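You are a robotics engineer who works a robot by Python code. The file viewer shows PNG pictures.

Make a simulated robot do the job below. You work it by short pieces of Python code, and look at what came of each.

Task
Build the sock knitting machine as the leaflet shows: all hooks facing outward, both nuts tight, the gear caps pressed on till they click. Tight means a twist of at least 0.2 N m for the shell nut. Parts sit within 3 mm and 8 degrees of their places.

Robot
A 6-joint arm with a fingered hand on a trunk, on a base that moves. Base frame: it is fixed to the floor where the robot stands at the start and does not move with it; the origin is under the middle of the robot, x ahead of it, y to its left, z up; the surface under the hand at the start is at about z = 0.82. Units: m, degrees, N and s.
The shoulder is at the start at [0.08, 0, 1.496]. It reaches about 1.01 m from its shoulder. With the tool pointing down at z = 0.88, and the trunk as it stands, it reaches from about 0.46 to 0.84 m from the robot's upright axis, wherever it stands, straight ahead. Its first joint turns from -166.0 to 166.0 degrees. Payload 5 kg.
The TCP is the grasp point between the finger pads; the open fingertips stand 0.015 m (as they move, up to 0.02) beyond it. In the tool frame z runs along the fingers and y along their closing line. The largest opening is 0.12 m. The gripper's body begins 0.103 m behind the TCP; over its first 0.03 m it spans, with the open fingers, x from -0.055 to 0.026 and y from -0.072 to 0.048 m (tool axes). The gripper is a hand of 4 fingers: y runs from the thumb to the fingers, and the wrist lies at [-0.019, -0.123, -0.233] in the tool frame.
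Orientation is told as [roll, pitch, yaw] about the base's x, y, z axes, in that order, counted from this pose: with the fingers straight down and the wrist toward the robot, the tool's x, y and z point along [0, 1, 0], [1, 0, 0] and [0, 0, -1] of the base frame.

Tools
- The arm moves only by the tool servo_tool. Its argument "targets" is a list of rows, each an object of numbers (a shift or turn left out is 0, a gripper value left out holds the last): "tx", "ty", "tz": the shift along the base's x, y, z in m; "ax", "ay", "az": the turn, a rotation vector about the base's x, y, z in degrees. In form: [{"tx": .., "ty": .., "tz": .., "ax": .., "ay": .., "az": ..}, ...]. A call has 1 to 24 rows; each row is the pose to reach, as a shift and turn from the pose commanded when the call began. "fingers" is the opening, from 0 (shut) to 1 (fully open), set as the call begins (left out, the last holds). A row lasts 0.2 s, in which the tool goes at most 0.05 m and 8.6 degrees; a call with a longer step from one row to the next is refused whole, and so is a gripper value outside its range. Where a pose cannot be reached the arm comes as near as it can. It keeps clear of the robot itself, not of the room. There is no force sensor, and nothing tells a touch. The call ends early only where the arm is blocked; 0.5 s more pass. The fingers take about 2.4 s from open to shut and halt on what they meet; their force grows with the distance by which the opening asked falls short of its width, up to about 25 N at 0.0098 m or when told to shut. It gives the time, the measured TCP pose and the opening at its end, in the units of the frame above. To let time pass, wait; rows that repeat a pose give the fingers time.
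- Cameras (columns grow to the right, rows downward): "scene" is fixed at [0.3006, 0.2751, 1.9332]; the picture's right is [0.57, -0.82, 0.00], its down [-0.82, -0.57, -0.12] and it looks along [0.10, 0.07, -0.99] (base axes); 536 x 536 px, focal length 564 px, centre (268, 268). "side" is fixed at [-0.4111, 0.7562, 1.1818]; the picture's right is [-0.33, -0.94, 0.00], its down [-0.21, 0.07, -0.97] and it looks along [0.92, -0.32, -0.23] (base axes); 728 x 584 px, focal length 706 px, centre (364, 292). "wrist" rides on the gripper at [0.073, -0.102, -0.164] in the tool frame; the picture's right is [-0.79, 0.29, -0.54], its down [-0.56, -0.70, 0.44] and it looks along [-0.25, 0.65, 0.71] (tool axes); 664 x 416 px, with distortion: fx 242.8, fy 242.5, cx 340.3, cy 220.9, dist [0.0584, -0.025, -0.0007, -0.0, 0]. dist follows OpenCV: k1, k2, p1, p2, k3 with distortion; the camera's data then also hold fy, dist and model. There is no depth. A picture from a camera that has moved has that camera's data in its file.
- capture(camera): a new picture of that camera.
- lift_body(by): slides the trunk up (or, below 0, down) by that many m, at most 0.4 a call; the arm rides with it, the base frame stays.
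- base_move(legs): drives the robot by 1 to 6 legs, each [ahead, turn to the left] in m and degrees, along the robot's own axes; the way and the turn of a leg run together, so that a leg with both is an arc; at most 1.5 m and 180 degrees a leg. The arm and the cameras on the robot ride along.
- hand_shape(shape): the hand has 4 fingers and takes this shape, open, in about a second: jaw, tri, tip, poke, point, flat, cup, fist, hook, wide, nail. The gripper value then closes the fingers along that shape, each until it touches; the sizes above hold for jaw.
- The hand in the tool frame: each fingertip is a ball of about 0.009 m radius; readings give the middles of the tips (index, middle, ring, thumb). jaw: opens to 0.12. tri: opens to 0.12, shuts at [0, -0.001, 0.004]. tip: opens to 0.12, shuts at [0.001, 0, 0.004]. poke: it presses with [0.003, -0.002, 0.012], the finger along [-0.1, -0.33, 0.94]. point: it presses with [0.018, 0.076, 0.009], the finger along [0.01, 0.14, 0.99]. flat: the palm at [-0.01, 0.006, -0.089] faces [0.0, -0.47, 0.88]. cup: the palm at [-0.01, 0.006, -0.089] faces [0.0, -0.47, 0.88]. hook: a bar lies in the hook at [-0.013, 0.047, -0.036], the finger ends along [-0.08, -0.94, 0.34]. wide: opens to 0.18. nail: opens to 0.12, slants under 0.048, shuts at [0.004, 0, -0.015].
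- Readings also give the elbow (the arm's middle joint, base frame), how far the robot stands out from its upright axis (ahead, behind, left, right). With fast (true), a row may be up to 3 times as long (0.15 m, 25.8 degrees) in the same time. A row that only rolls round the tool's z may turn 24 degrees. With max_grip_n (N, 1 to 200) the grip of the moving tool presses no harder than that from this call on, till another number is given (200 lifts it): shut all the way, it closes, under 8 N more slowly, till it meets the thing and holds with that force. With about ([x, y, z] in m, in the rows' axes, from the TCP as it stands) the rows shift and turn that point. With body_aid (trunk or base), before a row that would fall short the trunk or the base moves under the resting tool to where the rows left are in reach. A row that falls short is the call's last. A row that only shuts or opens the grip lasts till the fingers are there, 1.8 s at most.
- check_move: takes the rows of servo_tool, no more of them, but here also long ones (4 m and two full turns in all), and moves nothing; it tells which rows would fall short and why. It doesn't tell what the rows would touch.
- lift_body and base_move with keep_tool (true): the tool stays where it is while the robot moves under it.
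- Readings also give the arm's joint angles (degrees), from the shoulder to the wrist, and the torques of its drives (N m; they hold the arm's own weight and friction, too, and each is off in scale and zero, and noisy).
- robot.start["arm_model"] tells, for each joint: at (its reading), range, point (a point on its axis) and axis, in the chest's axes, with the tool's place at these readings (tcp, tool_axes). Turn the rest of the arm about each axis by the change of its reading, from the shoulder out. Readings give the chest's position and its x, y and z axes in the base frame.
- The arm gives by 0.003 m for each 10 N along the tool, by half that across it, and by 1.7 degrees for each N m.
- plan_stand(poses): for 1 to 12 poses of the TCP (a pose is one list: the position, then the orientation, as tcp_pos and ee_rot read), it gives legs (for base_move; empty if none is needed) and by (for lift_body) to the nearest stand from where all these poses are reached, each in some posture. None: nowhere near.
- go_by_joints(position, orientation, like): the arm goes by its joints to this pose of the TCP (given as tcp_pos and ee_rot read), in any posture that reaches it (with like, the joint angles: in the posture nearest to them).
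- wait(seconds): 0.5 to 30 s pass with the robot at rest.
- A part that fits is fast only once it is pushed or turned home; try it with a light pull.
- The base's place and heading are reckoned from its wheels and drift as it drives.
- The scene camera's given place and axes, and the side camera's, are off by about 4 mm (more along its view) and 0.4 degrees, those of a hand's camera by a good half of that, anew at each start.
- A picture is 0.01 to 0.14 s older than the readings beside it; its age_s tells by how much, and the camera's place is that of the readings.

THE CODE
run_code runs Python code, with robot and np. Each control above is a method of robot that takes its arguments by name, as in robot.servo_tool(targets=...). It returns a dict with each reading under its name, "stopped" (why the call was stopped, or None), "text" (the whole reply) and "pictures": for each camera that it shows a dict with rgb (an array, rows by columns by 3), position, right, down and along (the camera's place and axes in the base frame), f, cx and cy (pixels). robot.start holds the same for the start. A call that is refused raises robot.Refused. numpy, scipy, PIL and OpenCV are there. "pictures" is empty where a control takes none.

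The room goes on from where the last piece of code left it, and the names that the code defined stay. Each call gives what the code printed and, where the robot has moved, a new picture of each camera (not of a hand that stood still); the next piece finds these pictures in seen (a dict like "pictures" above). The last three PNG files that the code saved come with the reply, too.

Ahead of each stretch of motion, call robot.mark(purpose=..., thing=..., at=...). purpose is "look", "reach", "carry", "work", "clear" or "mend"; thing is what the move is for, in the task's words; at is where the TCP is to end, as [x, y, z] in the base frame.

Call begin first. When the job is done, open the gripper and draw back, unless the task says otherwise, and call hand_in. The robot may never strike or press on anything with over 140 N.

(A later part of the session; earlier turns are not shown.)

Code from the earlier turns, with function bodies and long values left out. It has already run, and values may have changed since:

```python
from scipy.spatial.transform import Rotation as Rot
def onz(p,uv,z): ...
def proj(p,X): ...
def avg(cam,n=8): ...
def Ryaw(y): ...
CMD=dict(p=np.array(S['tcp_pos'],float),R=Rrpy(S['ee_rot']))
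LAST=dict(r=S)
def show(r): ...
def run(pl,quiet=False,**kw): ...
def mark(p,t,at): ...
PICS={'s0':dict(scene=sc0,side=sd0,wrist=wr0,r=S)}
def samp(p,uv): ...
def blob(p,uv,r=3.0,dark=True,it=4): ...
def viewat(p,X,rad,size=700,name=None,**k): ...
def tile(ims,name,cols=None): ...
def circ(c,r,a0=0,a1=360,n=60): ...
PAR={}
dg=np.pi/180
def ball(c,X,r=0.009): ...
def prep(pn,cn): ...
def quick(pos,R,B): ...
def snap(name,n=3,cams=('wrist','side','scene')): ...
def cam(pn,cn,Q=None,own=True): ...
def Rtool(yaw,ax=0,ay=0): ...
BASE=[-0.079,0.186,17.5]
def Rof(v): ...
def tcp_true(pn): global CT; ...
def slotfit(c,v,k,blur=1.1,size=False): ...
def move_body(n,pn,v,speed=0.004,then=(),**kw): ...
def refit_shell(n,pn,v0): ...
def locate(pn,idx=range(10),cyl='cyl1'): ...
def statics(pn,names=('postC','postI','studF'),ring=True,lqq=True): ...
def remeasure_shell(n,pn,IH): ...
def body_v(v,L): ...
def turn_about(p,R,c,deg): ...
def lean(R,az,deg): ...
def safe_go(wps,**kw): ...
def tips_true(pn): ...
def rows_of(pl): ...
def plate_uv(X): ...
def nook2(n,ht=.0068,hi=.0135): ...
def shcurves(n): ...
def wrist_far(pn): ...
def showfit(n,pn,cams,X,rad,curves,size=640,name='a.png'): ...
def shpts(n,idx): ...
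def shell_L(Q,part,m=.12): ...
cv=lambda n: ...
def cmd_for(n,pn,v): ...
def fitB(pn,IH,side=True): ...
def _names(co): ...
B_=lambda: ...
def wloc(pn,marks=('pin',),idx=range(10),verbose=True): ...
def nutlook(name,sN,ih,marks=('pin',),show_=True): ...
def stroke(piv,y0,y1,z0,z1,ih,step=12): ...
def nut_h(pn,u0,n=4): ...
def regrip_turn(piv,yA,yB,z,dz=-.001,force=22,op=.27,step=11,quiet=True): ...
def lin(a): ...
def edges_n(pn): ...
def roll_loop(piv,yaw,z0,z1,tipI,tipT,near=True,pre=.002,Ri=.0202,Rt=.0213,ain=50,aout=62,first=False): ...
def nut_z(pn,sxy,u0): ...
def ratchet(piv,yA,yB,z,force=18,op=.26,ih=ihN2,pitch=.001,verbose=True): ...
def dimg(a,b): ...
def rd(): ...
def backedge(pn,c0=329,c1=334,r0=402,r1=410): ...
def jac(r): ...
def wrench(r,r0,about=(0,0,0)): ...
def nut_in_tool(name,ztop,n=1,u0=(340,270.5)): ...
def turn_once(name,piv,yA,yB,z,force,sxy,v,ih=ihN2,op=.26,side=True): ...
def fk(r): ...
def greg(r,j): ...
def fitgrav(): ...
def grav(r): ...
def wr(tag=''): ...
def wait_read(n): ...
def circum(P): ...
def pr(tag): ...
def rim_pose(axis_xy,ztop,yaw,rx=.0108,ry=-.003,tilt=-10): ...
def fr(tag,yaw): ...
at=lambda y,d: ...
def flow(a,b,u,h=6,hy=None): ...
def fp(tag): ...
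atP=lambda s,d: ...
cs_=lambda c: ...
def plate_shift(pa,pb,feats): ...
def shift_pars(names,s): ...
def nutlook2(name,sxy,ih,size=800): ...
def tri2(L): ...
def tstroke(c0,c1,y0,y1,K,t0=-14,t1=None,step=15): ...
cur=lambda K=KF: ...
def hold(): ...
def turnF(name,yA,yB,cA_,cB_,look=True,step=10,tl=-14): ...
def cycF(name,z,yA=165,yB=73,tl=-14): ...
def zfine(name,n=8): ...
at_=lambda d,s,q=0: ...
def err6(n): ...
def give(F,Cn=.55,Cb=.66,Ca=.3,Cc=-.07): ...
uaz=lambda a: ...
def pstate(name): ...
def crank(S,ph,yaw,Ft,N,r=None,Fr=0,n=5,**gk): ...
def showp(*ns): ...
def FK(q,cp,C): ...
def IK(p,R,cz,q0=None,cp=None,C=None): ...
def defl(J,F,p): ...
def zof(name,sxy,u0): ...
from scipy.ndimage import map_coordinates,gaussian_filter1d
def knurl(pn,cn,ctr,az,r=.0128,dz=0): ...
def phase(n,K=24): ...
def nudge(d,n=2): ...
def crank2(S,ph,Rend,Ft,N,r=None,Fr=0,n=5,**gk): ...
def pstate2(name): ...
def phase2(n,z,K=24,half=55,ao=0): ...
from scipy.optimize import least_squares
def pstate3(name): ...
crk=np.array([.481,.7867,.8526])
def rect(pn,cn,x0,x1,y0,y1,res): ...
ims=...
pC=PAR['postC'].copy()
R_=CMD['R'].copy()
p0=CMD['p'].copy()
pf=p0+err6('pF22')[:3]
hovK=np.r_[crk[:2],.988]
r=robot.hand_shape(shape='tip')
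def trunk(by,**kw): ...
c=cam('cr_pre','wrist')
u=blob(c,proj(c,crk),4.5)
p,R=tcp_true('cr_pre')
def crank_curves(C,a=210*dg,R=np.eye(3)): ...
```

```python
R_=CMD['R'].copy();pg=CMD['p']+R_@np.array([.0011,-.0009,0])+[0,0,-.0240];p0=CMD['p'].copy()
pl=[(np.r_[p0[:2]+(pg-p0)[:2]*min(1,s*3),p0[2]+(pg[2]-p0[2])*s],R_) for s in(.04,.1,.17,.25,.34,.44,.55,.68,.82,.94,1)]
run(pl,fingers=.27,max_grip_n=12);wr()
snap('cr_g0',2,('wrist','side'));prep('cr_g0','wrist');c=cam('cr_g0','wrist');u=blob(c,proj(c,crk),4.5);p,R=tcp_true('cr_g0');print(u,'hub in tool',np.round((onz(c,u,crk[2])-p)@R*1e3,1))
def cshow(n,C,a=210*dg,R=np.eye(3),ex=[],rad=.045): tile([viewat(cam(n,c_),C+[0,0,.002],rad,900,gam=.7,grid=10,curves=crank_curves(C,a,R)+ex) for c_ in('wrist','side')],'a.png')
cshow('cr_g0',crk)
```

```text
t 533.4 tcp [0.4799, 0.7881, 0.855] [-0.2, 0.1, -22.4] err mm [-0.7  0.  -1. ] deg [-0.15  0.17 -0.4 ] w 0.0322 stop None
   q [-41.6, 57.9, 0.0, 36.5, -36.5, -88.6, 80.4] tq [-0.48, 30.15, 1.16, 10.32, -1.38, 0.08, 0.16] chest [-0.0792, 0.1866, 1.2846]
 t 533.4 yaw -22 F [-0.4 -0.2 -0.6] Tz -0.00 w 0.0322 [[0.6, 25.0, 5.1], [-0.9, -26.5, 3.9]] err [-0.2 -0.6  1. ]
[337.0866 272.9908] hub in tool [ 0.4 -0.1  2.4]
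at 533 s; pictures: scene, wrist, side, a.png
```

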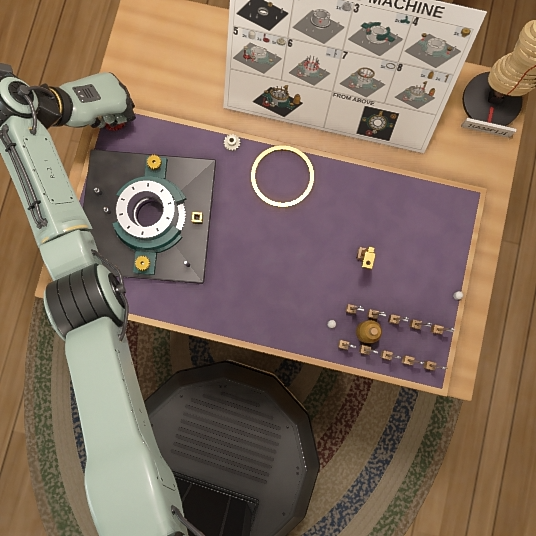

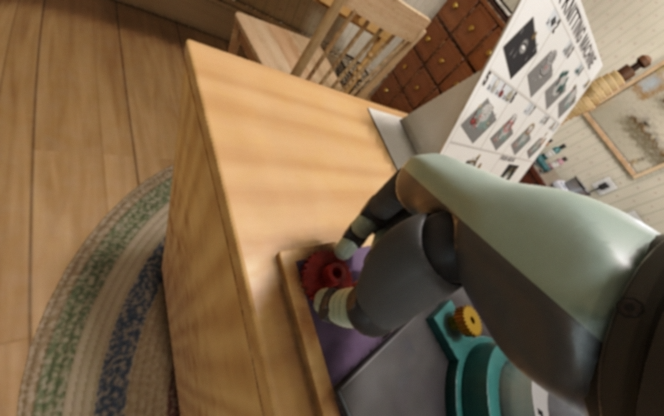

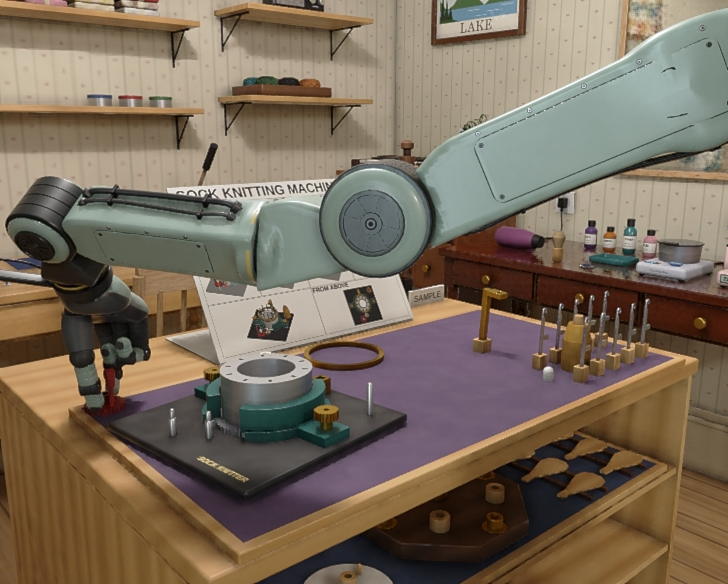

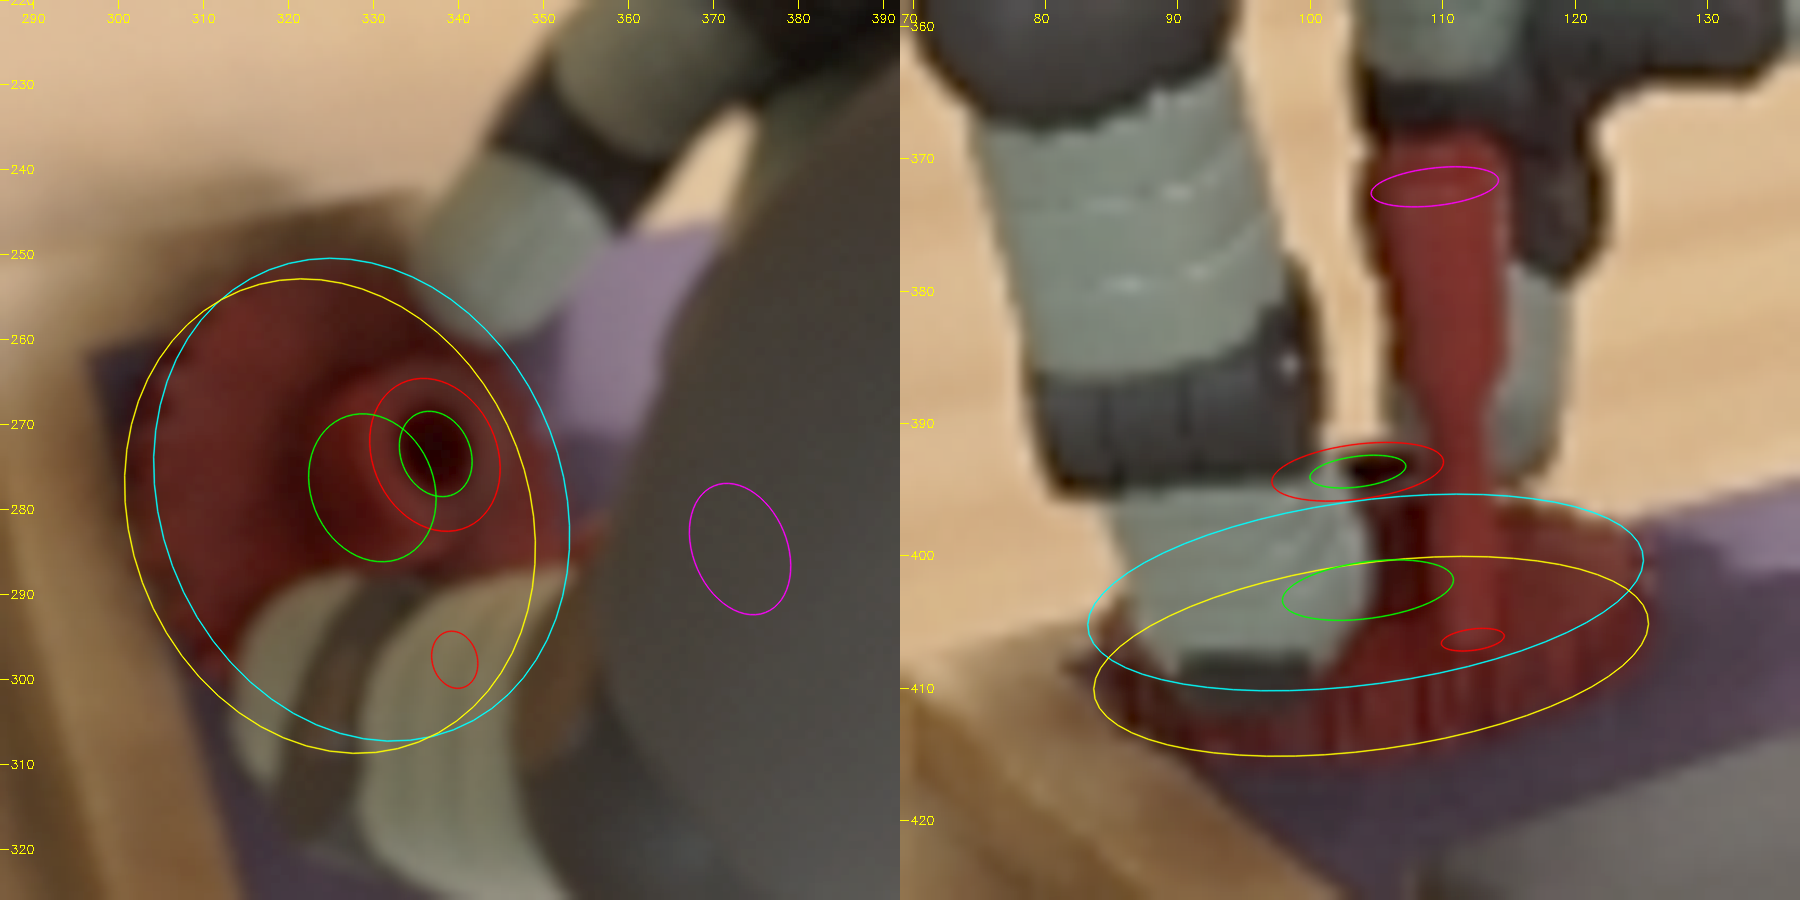

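```python
p0=CMD['p'].copy()
run([(p0+[0,0,.0007],R_)]*3,fingers=.02,max_grip_n=12,quiet=True);wr()
mark('carry','crank gear',np.r_[pC[:2],.868])
run([(p0+[0,0,z],R_) for z in(.002,.005,.010,.014)]);wr()
snap('cr_lift',3,('wrist','side'));prep('cr_lift','wrist');p,R=tcp_true('cr_lift');C=p+R@[.0004,.0005,.003];c=cam('cr_lift','wrist');u=blob(c,proj(c,C),4.5);C=onz(c,u,C[2]);print(u,np.round((C-p)@R*1e3,1))
cshow('cr_lift',C)
```

```text
t 535.5 yaw -22 F [ 0.  -0.4 -1. ] Tz 0.00 w 0.0153 [[2.3, 13.7, 3.8], [-1.2, -17.1, 3.2]] err [1.  1.  1.9]
t 536.6 tcp [0.4803, 0.7867, 0.8687] [-0.1, 0.1, -22.4] err mm [-0.3 -1.4 -1.3] deg [-0.05  0.13 -0.4 ] w 0.0153 stop None
   q [-41.7, 57.9, 0.0, 38.8, -36.5, -90.4, 79.1] tq [-0.2, 31.31, 1.08, 9.71, -1.38, 0.13, 0.12] chest [-0.0792, 0.1865, 1.2846]
 t 536.6 yaw -22 F [-0.5  0.  -0.7] Tz 0.05 w 0.0153 [[2.3, 13.7, 3.8], [0.0, -16.7, 2.9]] err [-1.4  0.3  1.3]
[337.0388 273.3295] [ 0. -0.  3.]
at 537 s; pictures: scene, wrist, side, a.png
```

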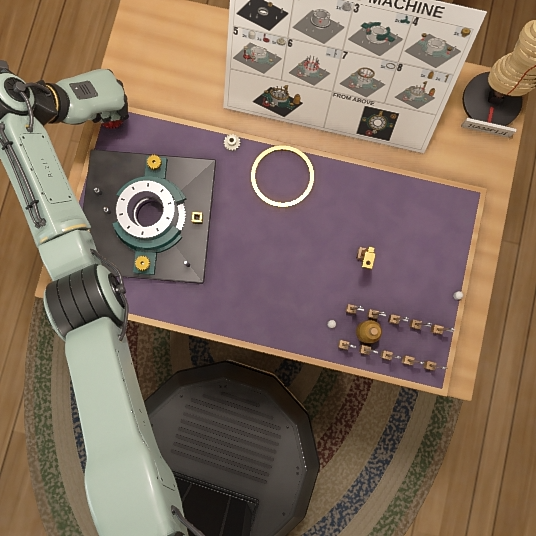

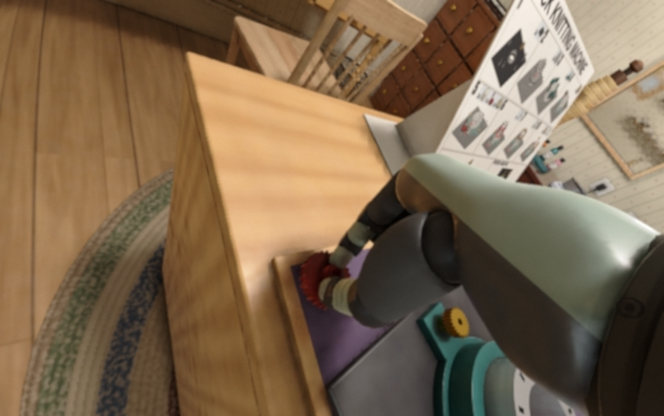

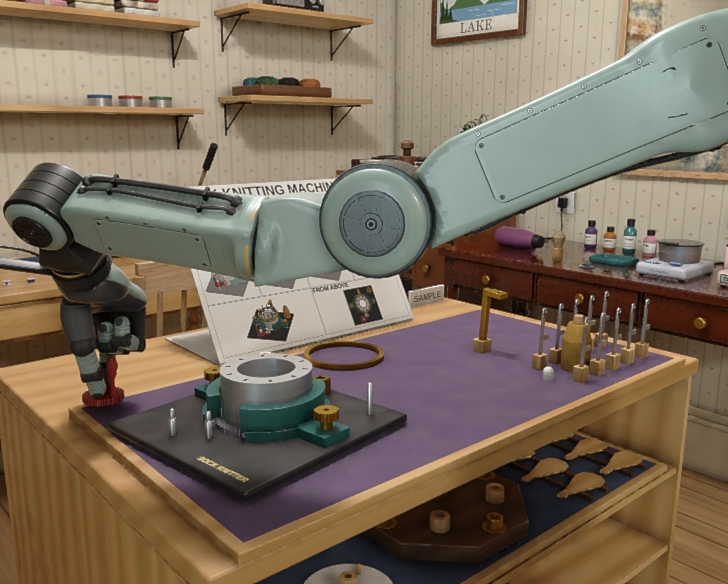

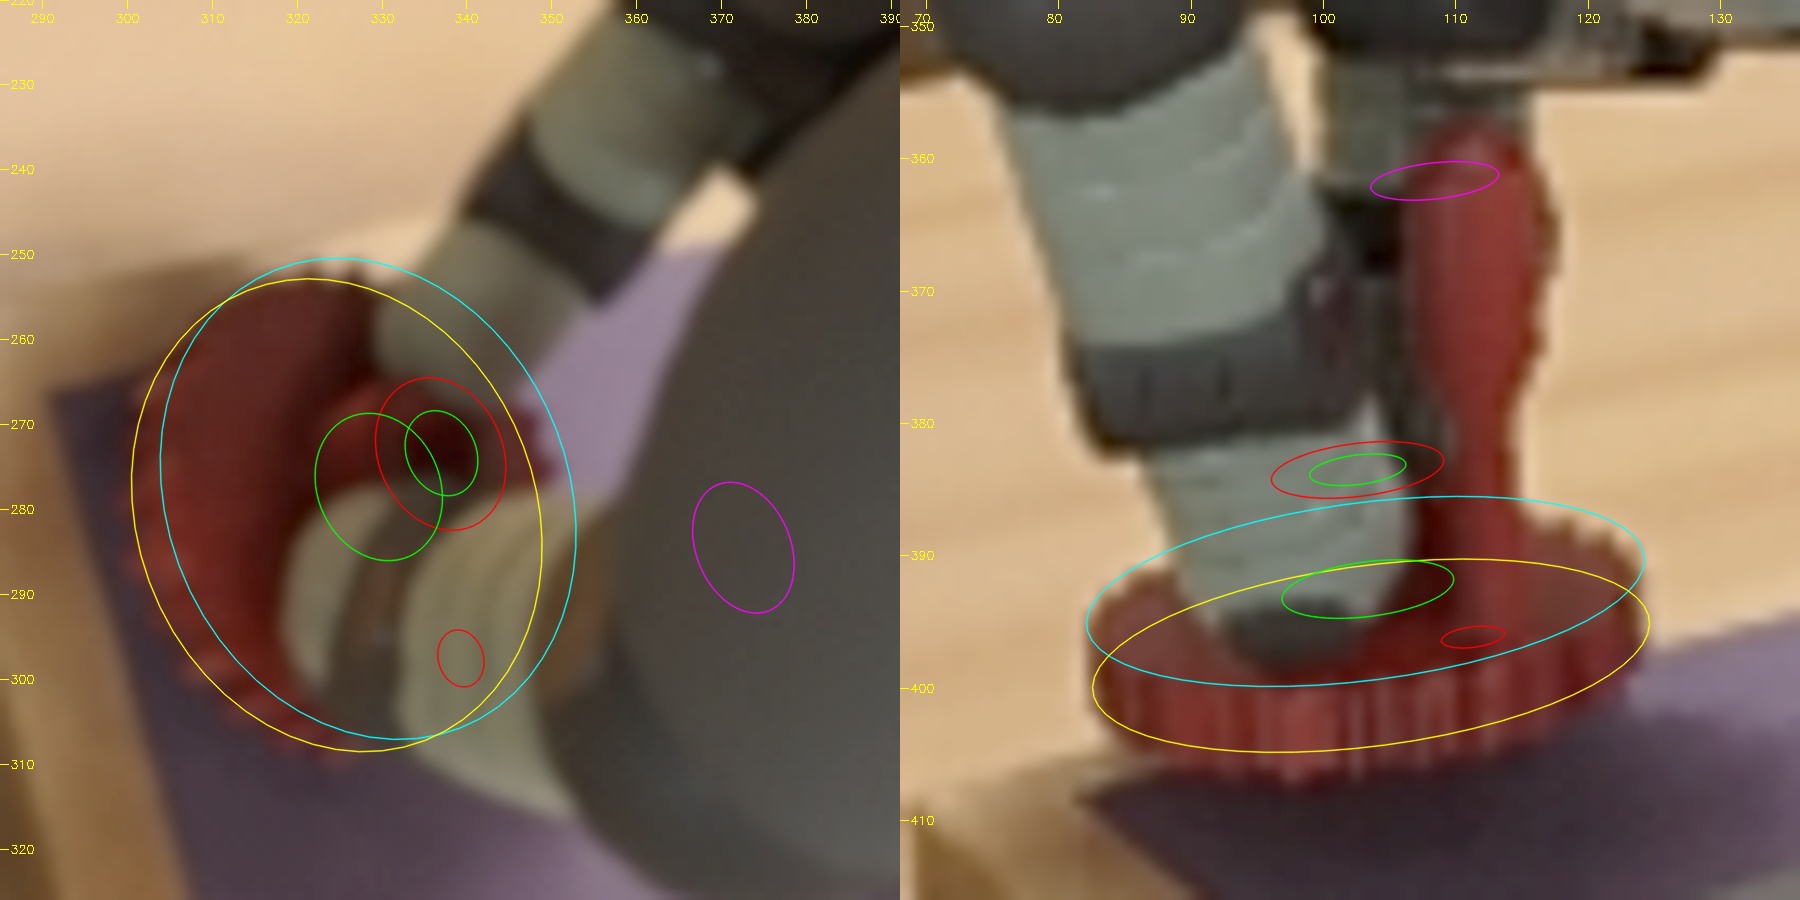

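```python
trunk(.085)
tg=np.r_[pC[:2],.9065]+[-.0003,.0015,0]
safe_go([(np.array([.41,.755,.945]),Ryaw(68)),(tg+[0,0,.012],Ryaw(150)),(tg,Ryaw(158),.01)],w=8.4,rad=.01)
snap('cr_over',3,('wrist','side'));wloc('cr_over',());p,R=tcp_true('cr_over');C=p+R@[0,0,.004];c=cam('cr_over','wrist');u=blob(c,proj(c,C),4.5);print(u,np.round((onz(c,u,C[2])-p)@R*1e3,1),(C-pC)*1e3)
cshow('cr_over',C,30*dg,ex=[circ(pC,.002),circ(pC-[0,0,.011],.004),circ(pC-[0,0,.03],.004)])
```

```text
t 538.4 tcp [0.4806, 0.7867, 0.9544] [-0.1, 0.1, -22.4] err mm [ 0.  -1.4 -0.6] deg [-0.05  0.13 -0.4 ] w 0.0153 stop None
   q [-41.7, 57.8, 0.0, 39.1, -36.5, -90.6, 78.9] tq [-0.57, 31.01, 1.13, 10.17, -1.41, 0.18, 0.12] chest [-0.0787, 0.1863, 1.3683]
t 544.3 tcp [0.3404, 0.7142, 0.9058] [-0.1, 0.1, 157.5] err mm [-0.2  0.2 -0.7] deg [ 0.05 -0.13 -0.5 ] w 0.0152 stop None
   q [-28.2, 46.6, 0.0, 53.6, 36.7, -111.2, -101.6] tq [-0.73, 26.8, 0.66, 9.27, 1.13, -0.31, 0.2] chest [-0.0787, 0.1862, 1.3682]
0:(0.02,0.05 q0.04) 1:(0.05,0.05 q0.05) 2:(-0.05,-0.07 q0.03) 3:(0.02,-0.03 q0.03) 4:(-0.13,-0.04 q0.03) 5:(-0.02,0.06 q0.04) 6:(0.04,0.00 q0.04) 7:(-0.02,-0.03 q0.04) 8:(-0.02,-0.04 q0.03) 9:(0.02,-0.01 q0.04) [] 
true-read [ 0.49 -1.33  0.28] true-cmd [ 0.34 -1.1  -0.42]
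[335.9167 272.0696] [1. 1. 4.] [ 0.0366  0.4008 25.653 ]
at 544 s; pictures: scene, wrist, side, a.png
```

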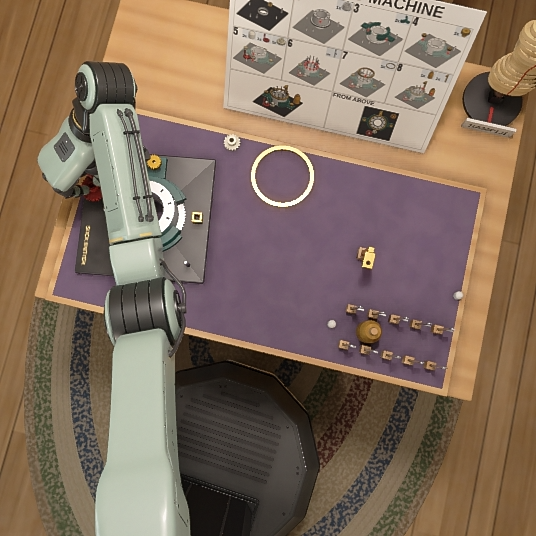

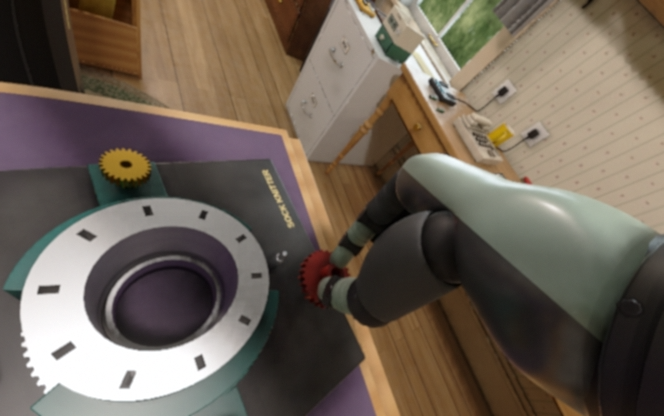

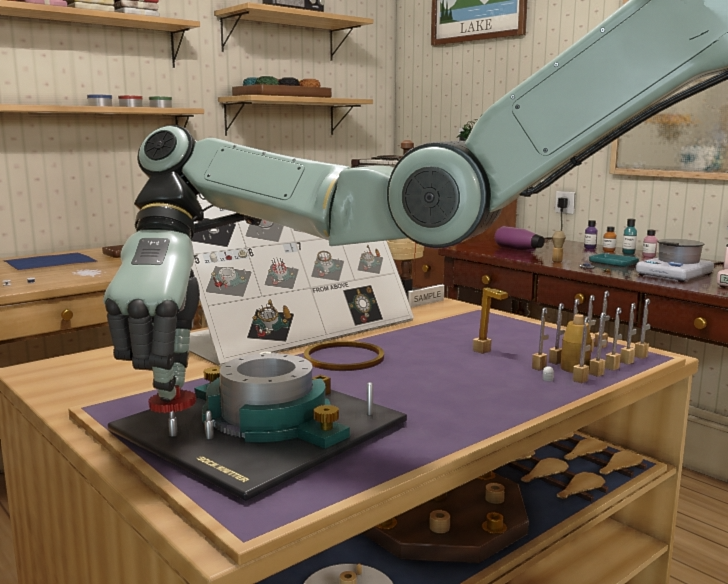

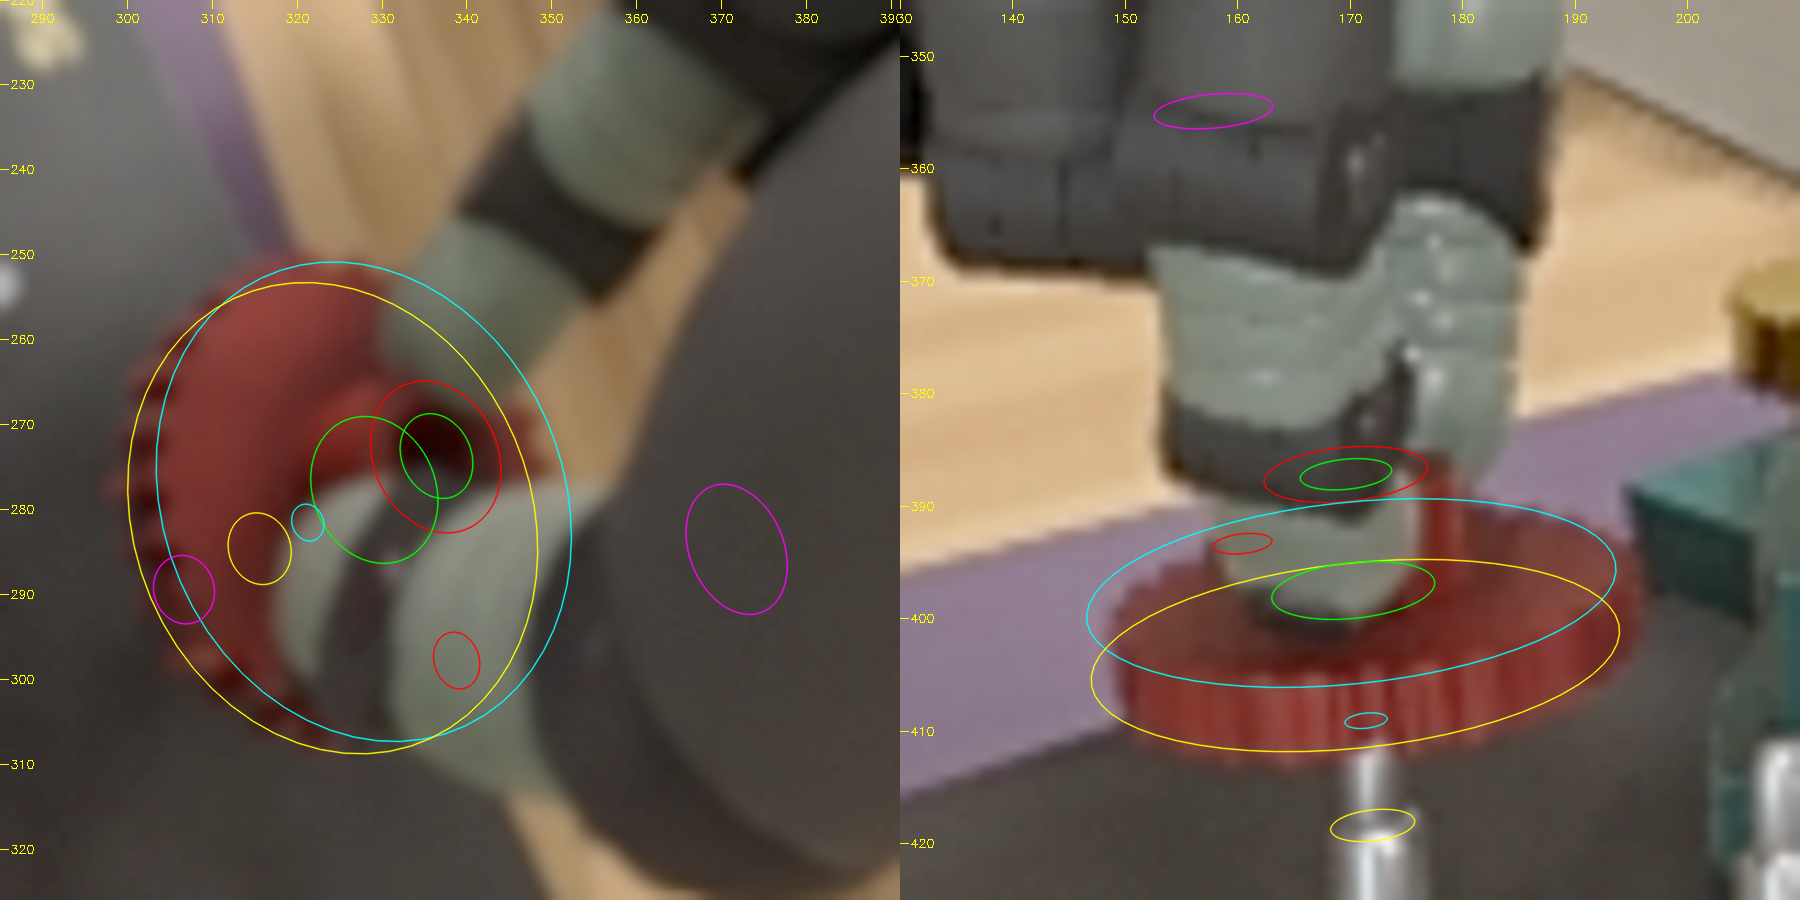

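```python
from scipy.spatial import ConvexHull
def hull_dist(c,X,uv):
    u=proj(c,X);E=ConvexHull(u).equations;return (uv@E[:,:2].T+E[:,2]).max(1)
def hull_pts(c,X,n=90):
    u=proj(c,X);h=u[ConvexHull(u).vertices];h=np.vstack([h,h[:1]]);s=np.r_[0,np.cumsum(np.linalg.norm(np.diff(h,axis=0),axis=1))];t=np.linspace(0,s[-1],n,endpoint=False)
    q=np.c_[np.interp(t,s,h[:,0]),np.interp(t,s,h[:,1])];tg_=np.roll(q,-1,0)-np.roll(q,1,0);nn=np.c_[tg_[:,1],-tg_[:,0]];nn/=np.linalg.norm(nn,axis=1)[:,None]
    if np.mean(np.sum(nn*(q-q.mean(0)),1))<0: nn=-nn
    return q,nn
def outline(c,X,feat,keep,half=3.5,n=90,minG=0):
    """edge points near the hull of X where feat (high inside) falls most steeply"""
    q,nn=hull_pts(c,X,n);k=keep(q);q,nn=q[k],nn[k];s=np.arange(-half,half+.01,.25)
    v=feat(samp(c,q[:,None]+s[None,:,None]*nn[:,None]));g=-np.gradient(gaussian_filter1d(v,2,axis=1),axis=1);i=g.argmax(1);ok=(i>0)&(i<len(s)-1)&(g.max(1)>minG)
    return (q+s[i][:,None]*nn)[ok]
def fit_body(v0,L,views,free=(0,1,2,3,4),extra=None,sig0=(.004,.004,.004,.1,.1,.1),it=2,half=3.5):
    v=np.array(v0,float);free=list(free)
    for k in range(it):
        obs=[(c,outline(c,body_v(v,L),f,kp,half if k==0 else 2)) for c,f,kp in views]
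        def res(x):
            w=v.copy();w[free]=x;r=[hull_dist(c,body_v(w,L),o)/.4/np.sqrt(max(1,len(o)/15)) for c,o in obs]+[(w-v0)[free]/np.array(sig0)[free]]
            return np.concatenate(r+([extra(w)] if extra else []))
        s=least_squares(res,v[free],loss='soft_l1',x_scale=np.array(sig0)[free]);v[free]=s.x
    sd=np.sqrt(np.diag(np.linalg.inv(s.jac.T@s.jac)));return v,sd,obs
Zv=np.array([0,0,1.]);LCK=np.vstack([circ(-.012*Zv,.025),circ(-.0185*Zv,.025)])
red=lambda a:a[...,0]-.5*(a[...,1]+a[...,2])
redn=lambda a:(a[...,0]-a[...,1])/(a.sum(-1)+30)*300
prep('cr_over','side');cw,cs=cam('cr_over','wrist'),cam('cr_over','side')
v,sd,obs=fit_body(np.r_[C,0,0,30*dg],LCK,[(cw,redn,lambda q:(q[:,0]<322)&(q[:,1]<306)&~((q[:,0]>316)&(q[:,1]<255))),(cs,redn,lambda q:((q[:,1]>403)&(abs(q[:,0]-172)>3))|(q[:,0]<155)|(q[:,0]>186))],extra=lambda w:(proj(cw,w[:3])-[336.3,272.6])/.8)
print(np.round((v[:3]-pC)*1e3,2),np.round(v[3:5]/dg,1),np.round(sd[:3]*1e3,2),np.round(sd[3:]/dg,1),'bottom-post',np.round((body_v(v,-.0185*Zv)-pC)*1e3,2))
tile([viewat(c,C+[0,0,.002],.045,900,gam=.7,grid=10,curves=crank_curves(v[:3],0,Rof(v)),pts=[o]) for c,o in obs],'a.png')
```

```text
[-0.93  0.62 24.89] [-3.5 -0.3] [0.19 0.2  0.2 ] [0.7 0.7] bottom-post [-0.84 -0.51  6.42]
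at 544 s; pictures: a.png
```

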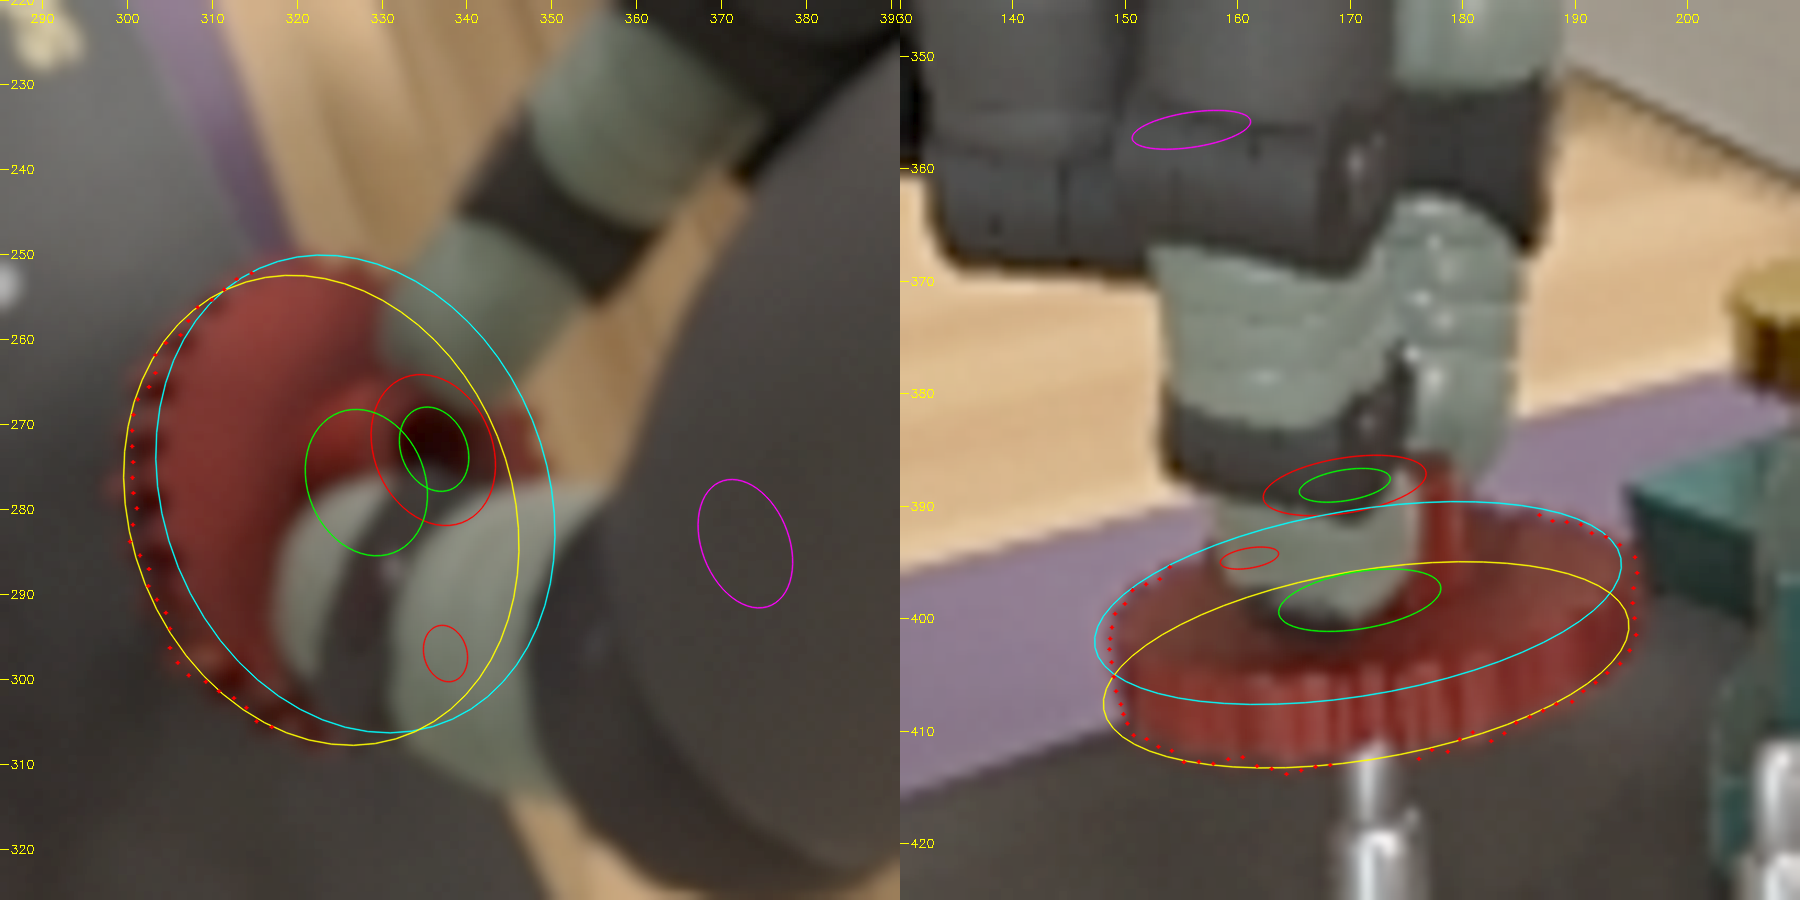

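```python
R_=Rot.from_rotvec([2.5,0,0],degrees=True).as_matrix()@CMD['R'];p0=CMD['p']+[.0008,-.0003,0]
run([(p0+[0,0,-d*1e-3],R_) for d in(1,3.5,7,11,15,18.5,22)]);F,_=wr()
if F[2]<4: run([(p0+[0,0,-d*1e-3],R_) for d in(26,30,33.5,35.5,37)]);wr()
snap('cr_down',3,('wrist','side'));wloc('cr_down',(),verbose=False)
Cd=np.r_[pC[:2],.865];cshow('cr_down',Cd,30*dg,ex=[circ(pC,.002)])
```

```text
t 546.2 tcp [0.3415, 0.7148, 0.8837] [-2.0, -0.8, 157.4] err mm [ 0.1  1.1 -0.8] deg [-0.35 -0.01 -0.61] w 0.0149 stop None
   q [-27.6, 45.1, 0.0, 52.4, 37.4, -108.0, -104.6] tq [-0.53, 26.98, 0.88, 9.7, 1.23, -0.39, 0.19] chest [-0.0787, 0.1862, 1.3683]
 t 546.2 yaw 157 F [-0.1  0.1 -0.3] Tz -0.03 w 0.0149 [[2.3, 13.7, 3.8], [1.0, -15.8, 3.7]] err [-1.1  0.3  0.8]
t 547.6 tcp [0.3418, 0.7134, 0.8698] [-2.1, -0.7, 157.5] err mm [ 0.4 -0.3  0.3] deg [-0.29 -0.14 -0.52] w 0.0148 stop None
   q [-27.6, 45.0, 0.0, 50.4, 36.9, -106.2, -106.0] tq [-0.97, 26.74, 1.02, 9.0, 1.15, -0.32, 0.13] chest [-0.0788, 0.1862, 1.3683]
 t 547.6 yaw 158 F [-0.4  0.4  1.1] Tz 0.02 w 0.0148 [[2.3, 13.7, 3.8], [-0.3, -15.7, 2.7]] err [ 0.1 -0.5 -0.3]
at 548 s; pictures: scene, wrist, side, a.png
```

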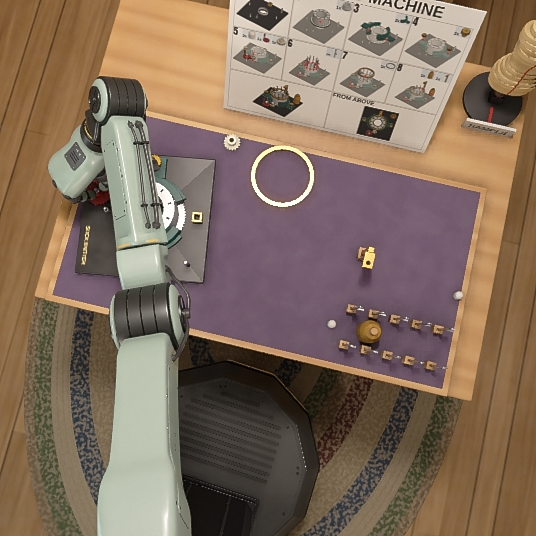

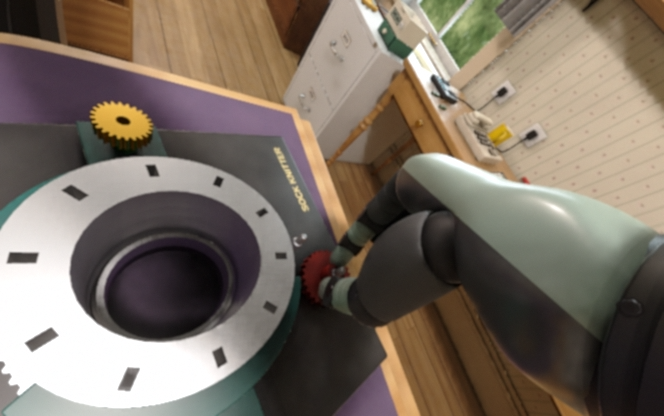

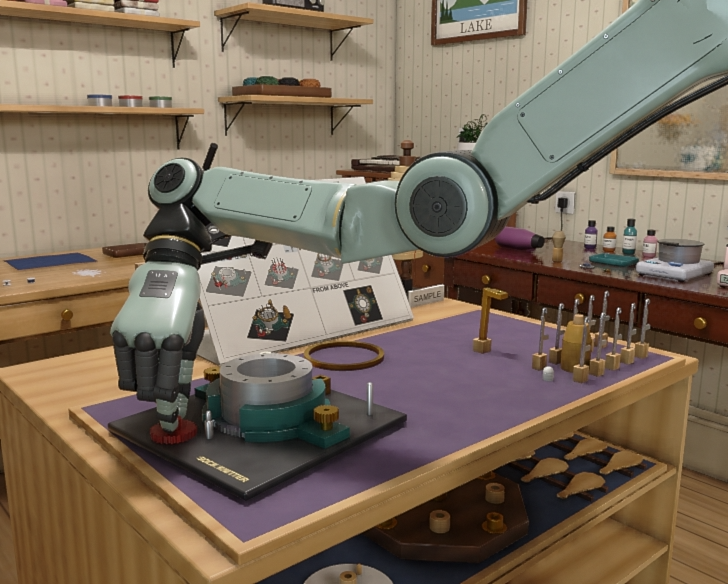

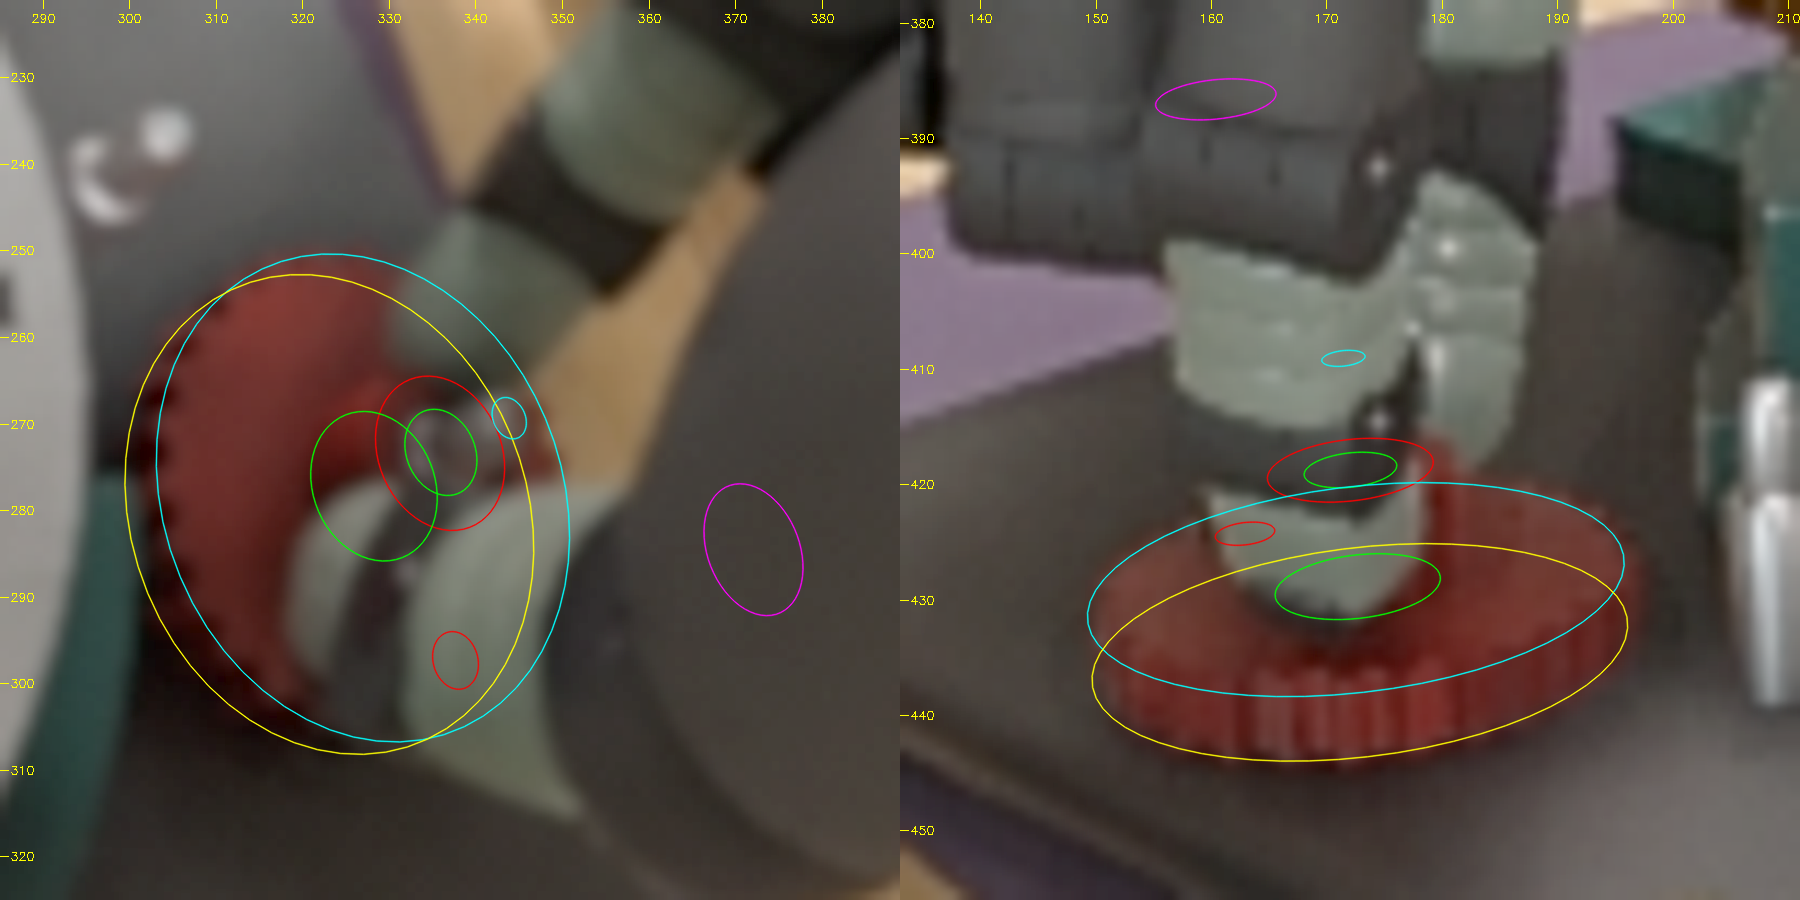

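```python
p0=CMD['p'].copy()
run([(p0+[0,0,-.0012],R_)],quiet=True)
mark('clear','crank gear',p0+[0,0,.06])
run([(p0+[0,0,-.0012],R_),(p0+[0,0,-.0005],R_)],fingers=.29,quiet=True)
idl=np.array([.5773,.5607,.8526]);RI=Rtool(20,0,-15)
mark('reach','idler gear',idl+[0,0,.003])
safe_go([(p0+[0,0,.055],Ryaw(158),.018),(np.array([.46,.64,.955]),Rtool(85,0,-8)),(idl+[-.002,.005,.05],RI),(idl+[0,0,.028],RI,.015)],w=8.4,rad=.012)
snap('id_pre',3);prep('id_pre','wrist');c=cam('id_pre','wrist');u=blob(c,proj(c,idl),4.5);p,R=tcp_true('id_pre');print(u,(onz(c,u,idl[2])-idl)*1e3,'true-cmd',(p-CMD['p'])*1e3)
def idl_curves(C,R=np.eye(3)):
    T=lambda L:L@R.T+C
    return [T(circ(0*Zv,.0077)),T(circ(0*Zv,.0043)),T(circ(-.012*Zv,.0175)),T(circ(-.0185*Zv,.0175)),T(circ(-.012*Zv,.0077))]
tile([viewat(cam('id_pre','wrist'),idl,.04,640,gam=.9,grid=10,curves=idl_curves(idl)),viewat(cam('map1','scene'),idl,.04,640,gam=1.3,grid=10,curves=idl_curves(idl)),viewat(cam('id_pre','side'),Cd,.045,640,gam=.7,grid=10,curves=crank_curves(Cd,30*dg)+[circ(pC,.002)])],'a.png')
```

```text
t 555.2 tcp [0.5758, 0.5583, 0.8796] [-15.0, 0.2, 19.8] err mm [-1.5 -2.4 -1. ] deg [-0.07  0.19 -0.2 ] w 0.037 stop None
   q [-20.2, 29.8, 0.0, 79.4, -23.0, -77.1, 11.4] tq [-0.7, 23.57, 1.08, 11.12, -0.74, 1.11, 0.12] chest [-0.0788, 0.1862, 1.3683]
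[315.8727 274.3494] [-0.5193 -0.0329  0.    ] true-cmd [-0.461  -2.5787 -0.8918]
at 555 s; pictures: scene, wrist, side, a.png
```

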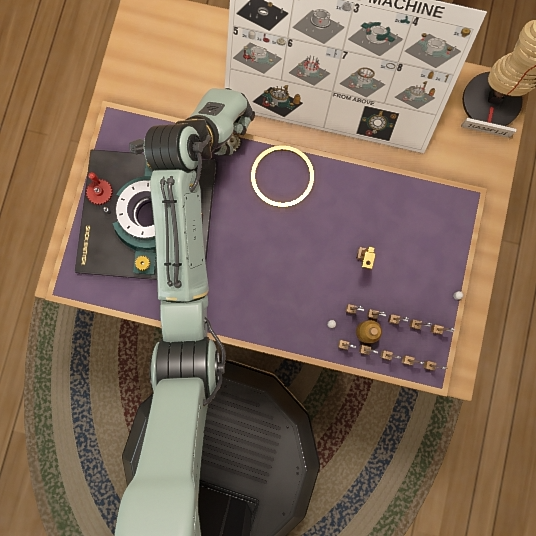

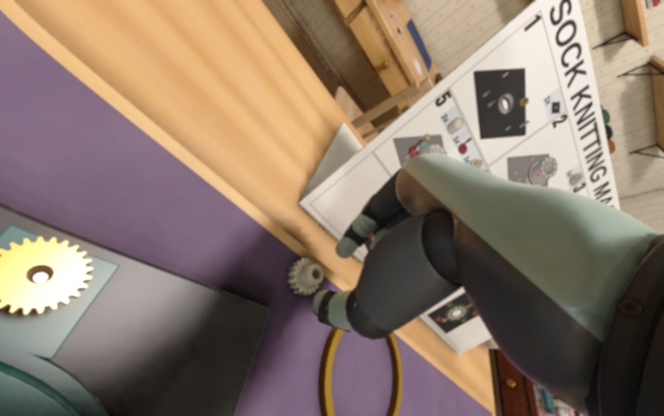

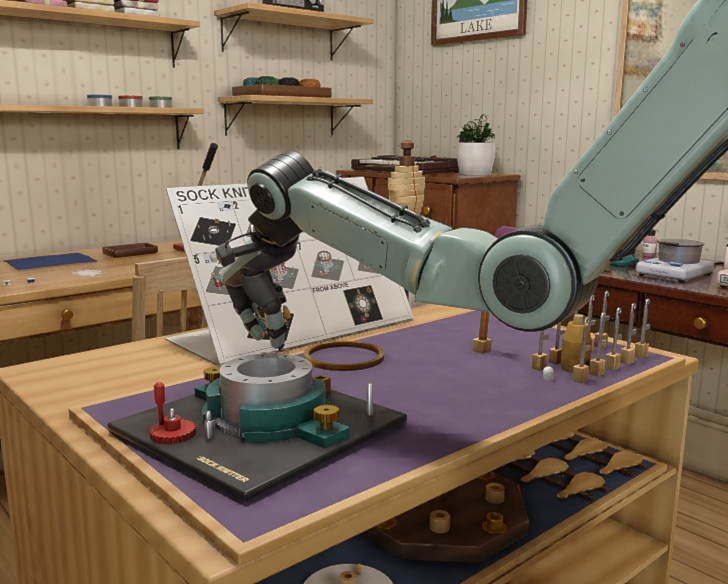

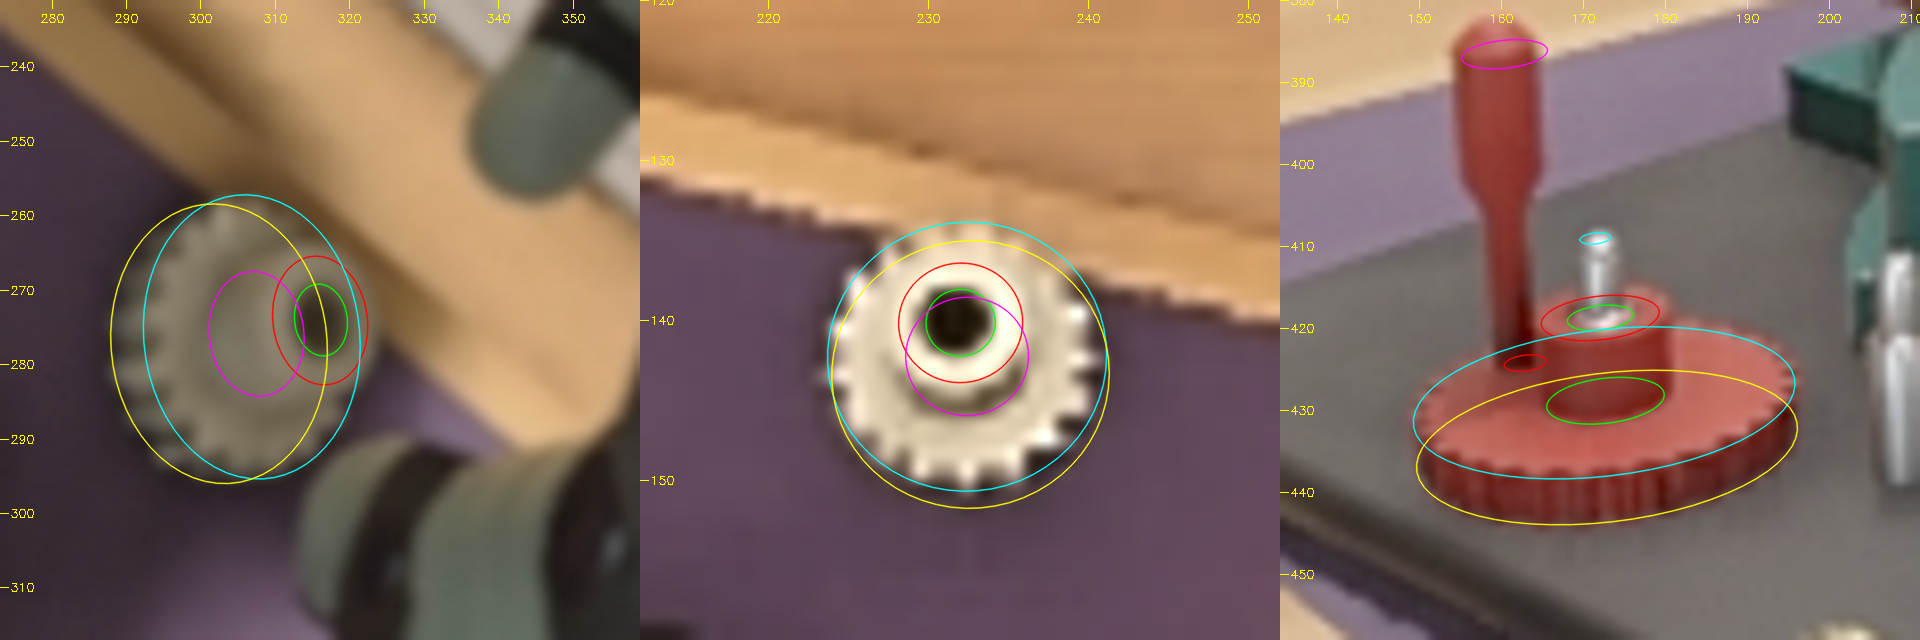

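```python
KG=np.array([.0007,.0003,.0044]);hub=onz(c,u,idl[2])
pg=np.r_[hub[:2],.8520]-R@KG-(p-CMD['p']);p0=CMD['p'].copy();R_=CMD['R'].copy();print(pg)
run([(np.r_[p0[:2]+(pg-p0)[:2]*min(1,s*2.5),p0[2]+(pg[2]+.0013-p0[2])*s],R_) for s in(.15,.4,.65,.86,1)],fingers=.2,quiet=True);wr()
snap('id_g0',2,('wrist',));prep('id_g0','wrist');c=cam('id_g0','wrist');u=blob(c,proj(c,hub),4);p,R=tcp_true('id_g0');h2=onz(c,u,idl[2]);e=h2-(p+R@KG);print(u,'hub - K',np.round(e*1e3,1))
viewat(c,idl,.04,800,'a.png',gam=.8,grid=10,curves=idl_curves(h2))
```

```text
[0.5768 0.5636 0.8573]
 t 556.6 yaw 20 F [0.2 1.2 1.3] Tz -0.08 w 0.024 [[1.6, 18.6, 4.2], [0.2, -19.0, 2.9]] err [ 0.8 -0.2  1.6]
[334.7685 273.0904] hub - K [ 0.2  0.  -1.2]
at 557 s; pictures: scene, wrist, side, a.png
```

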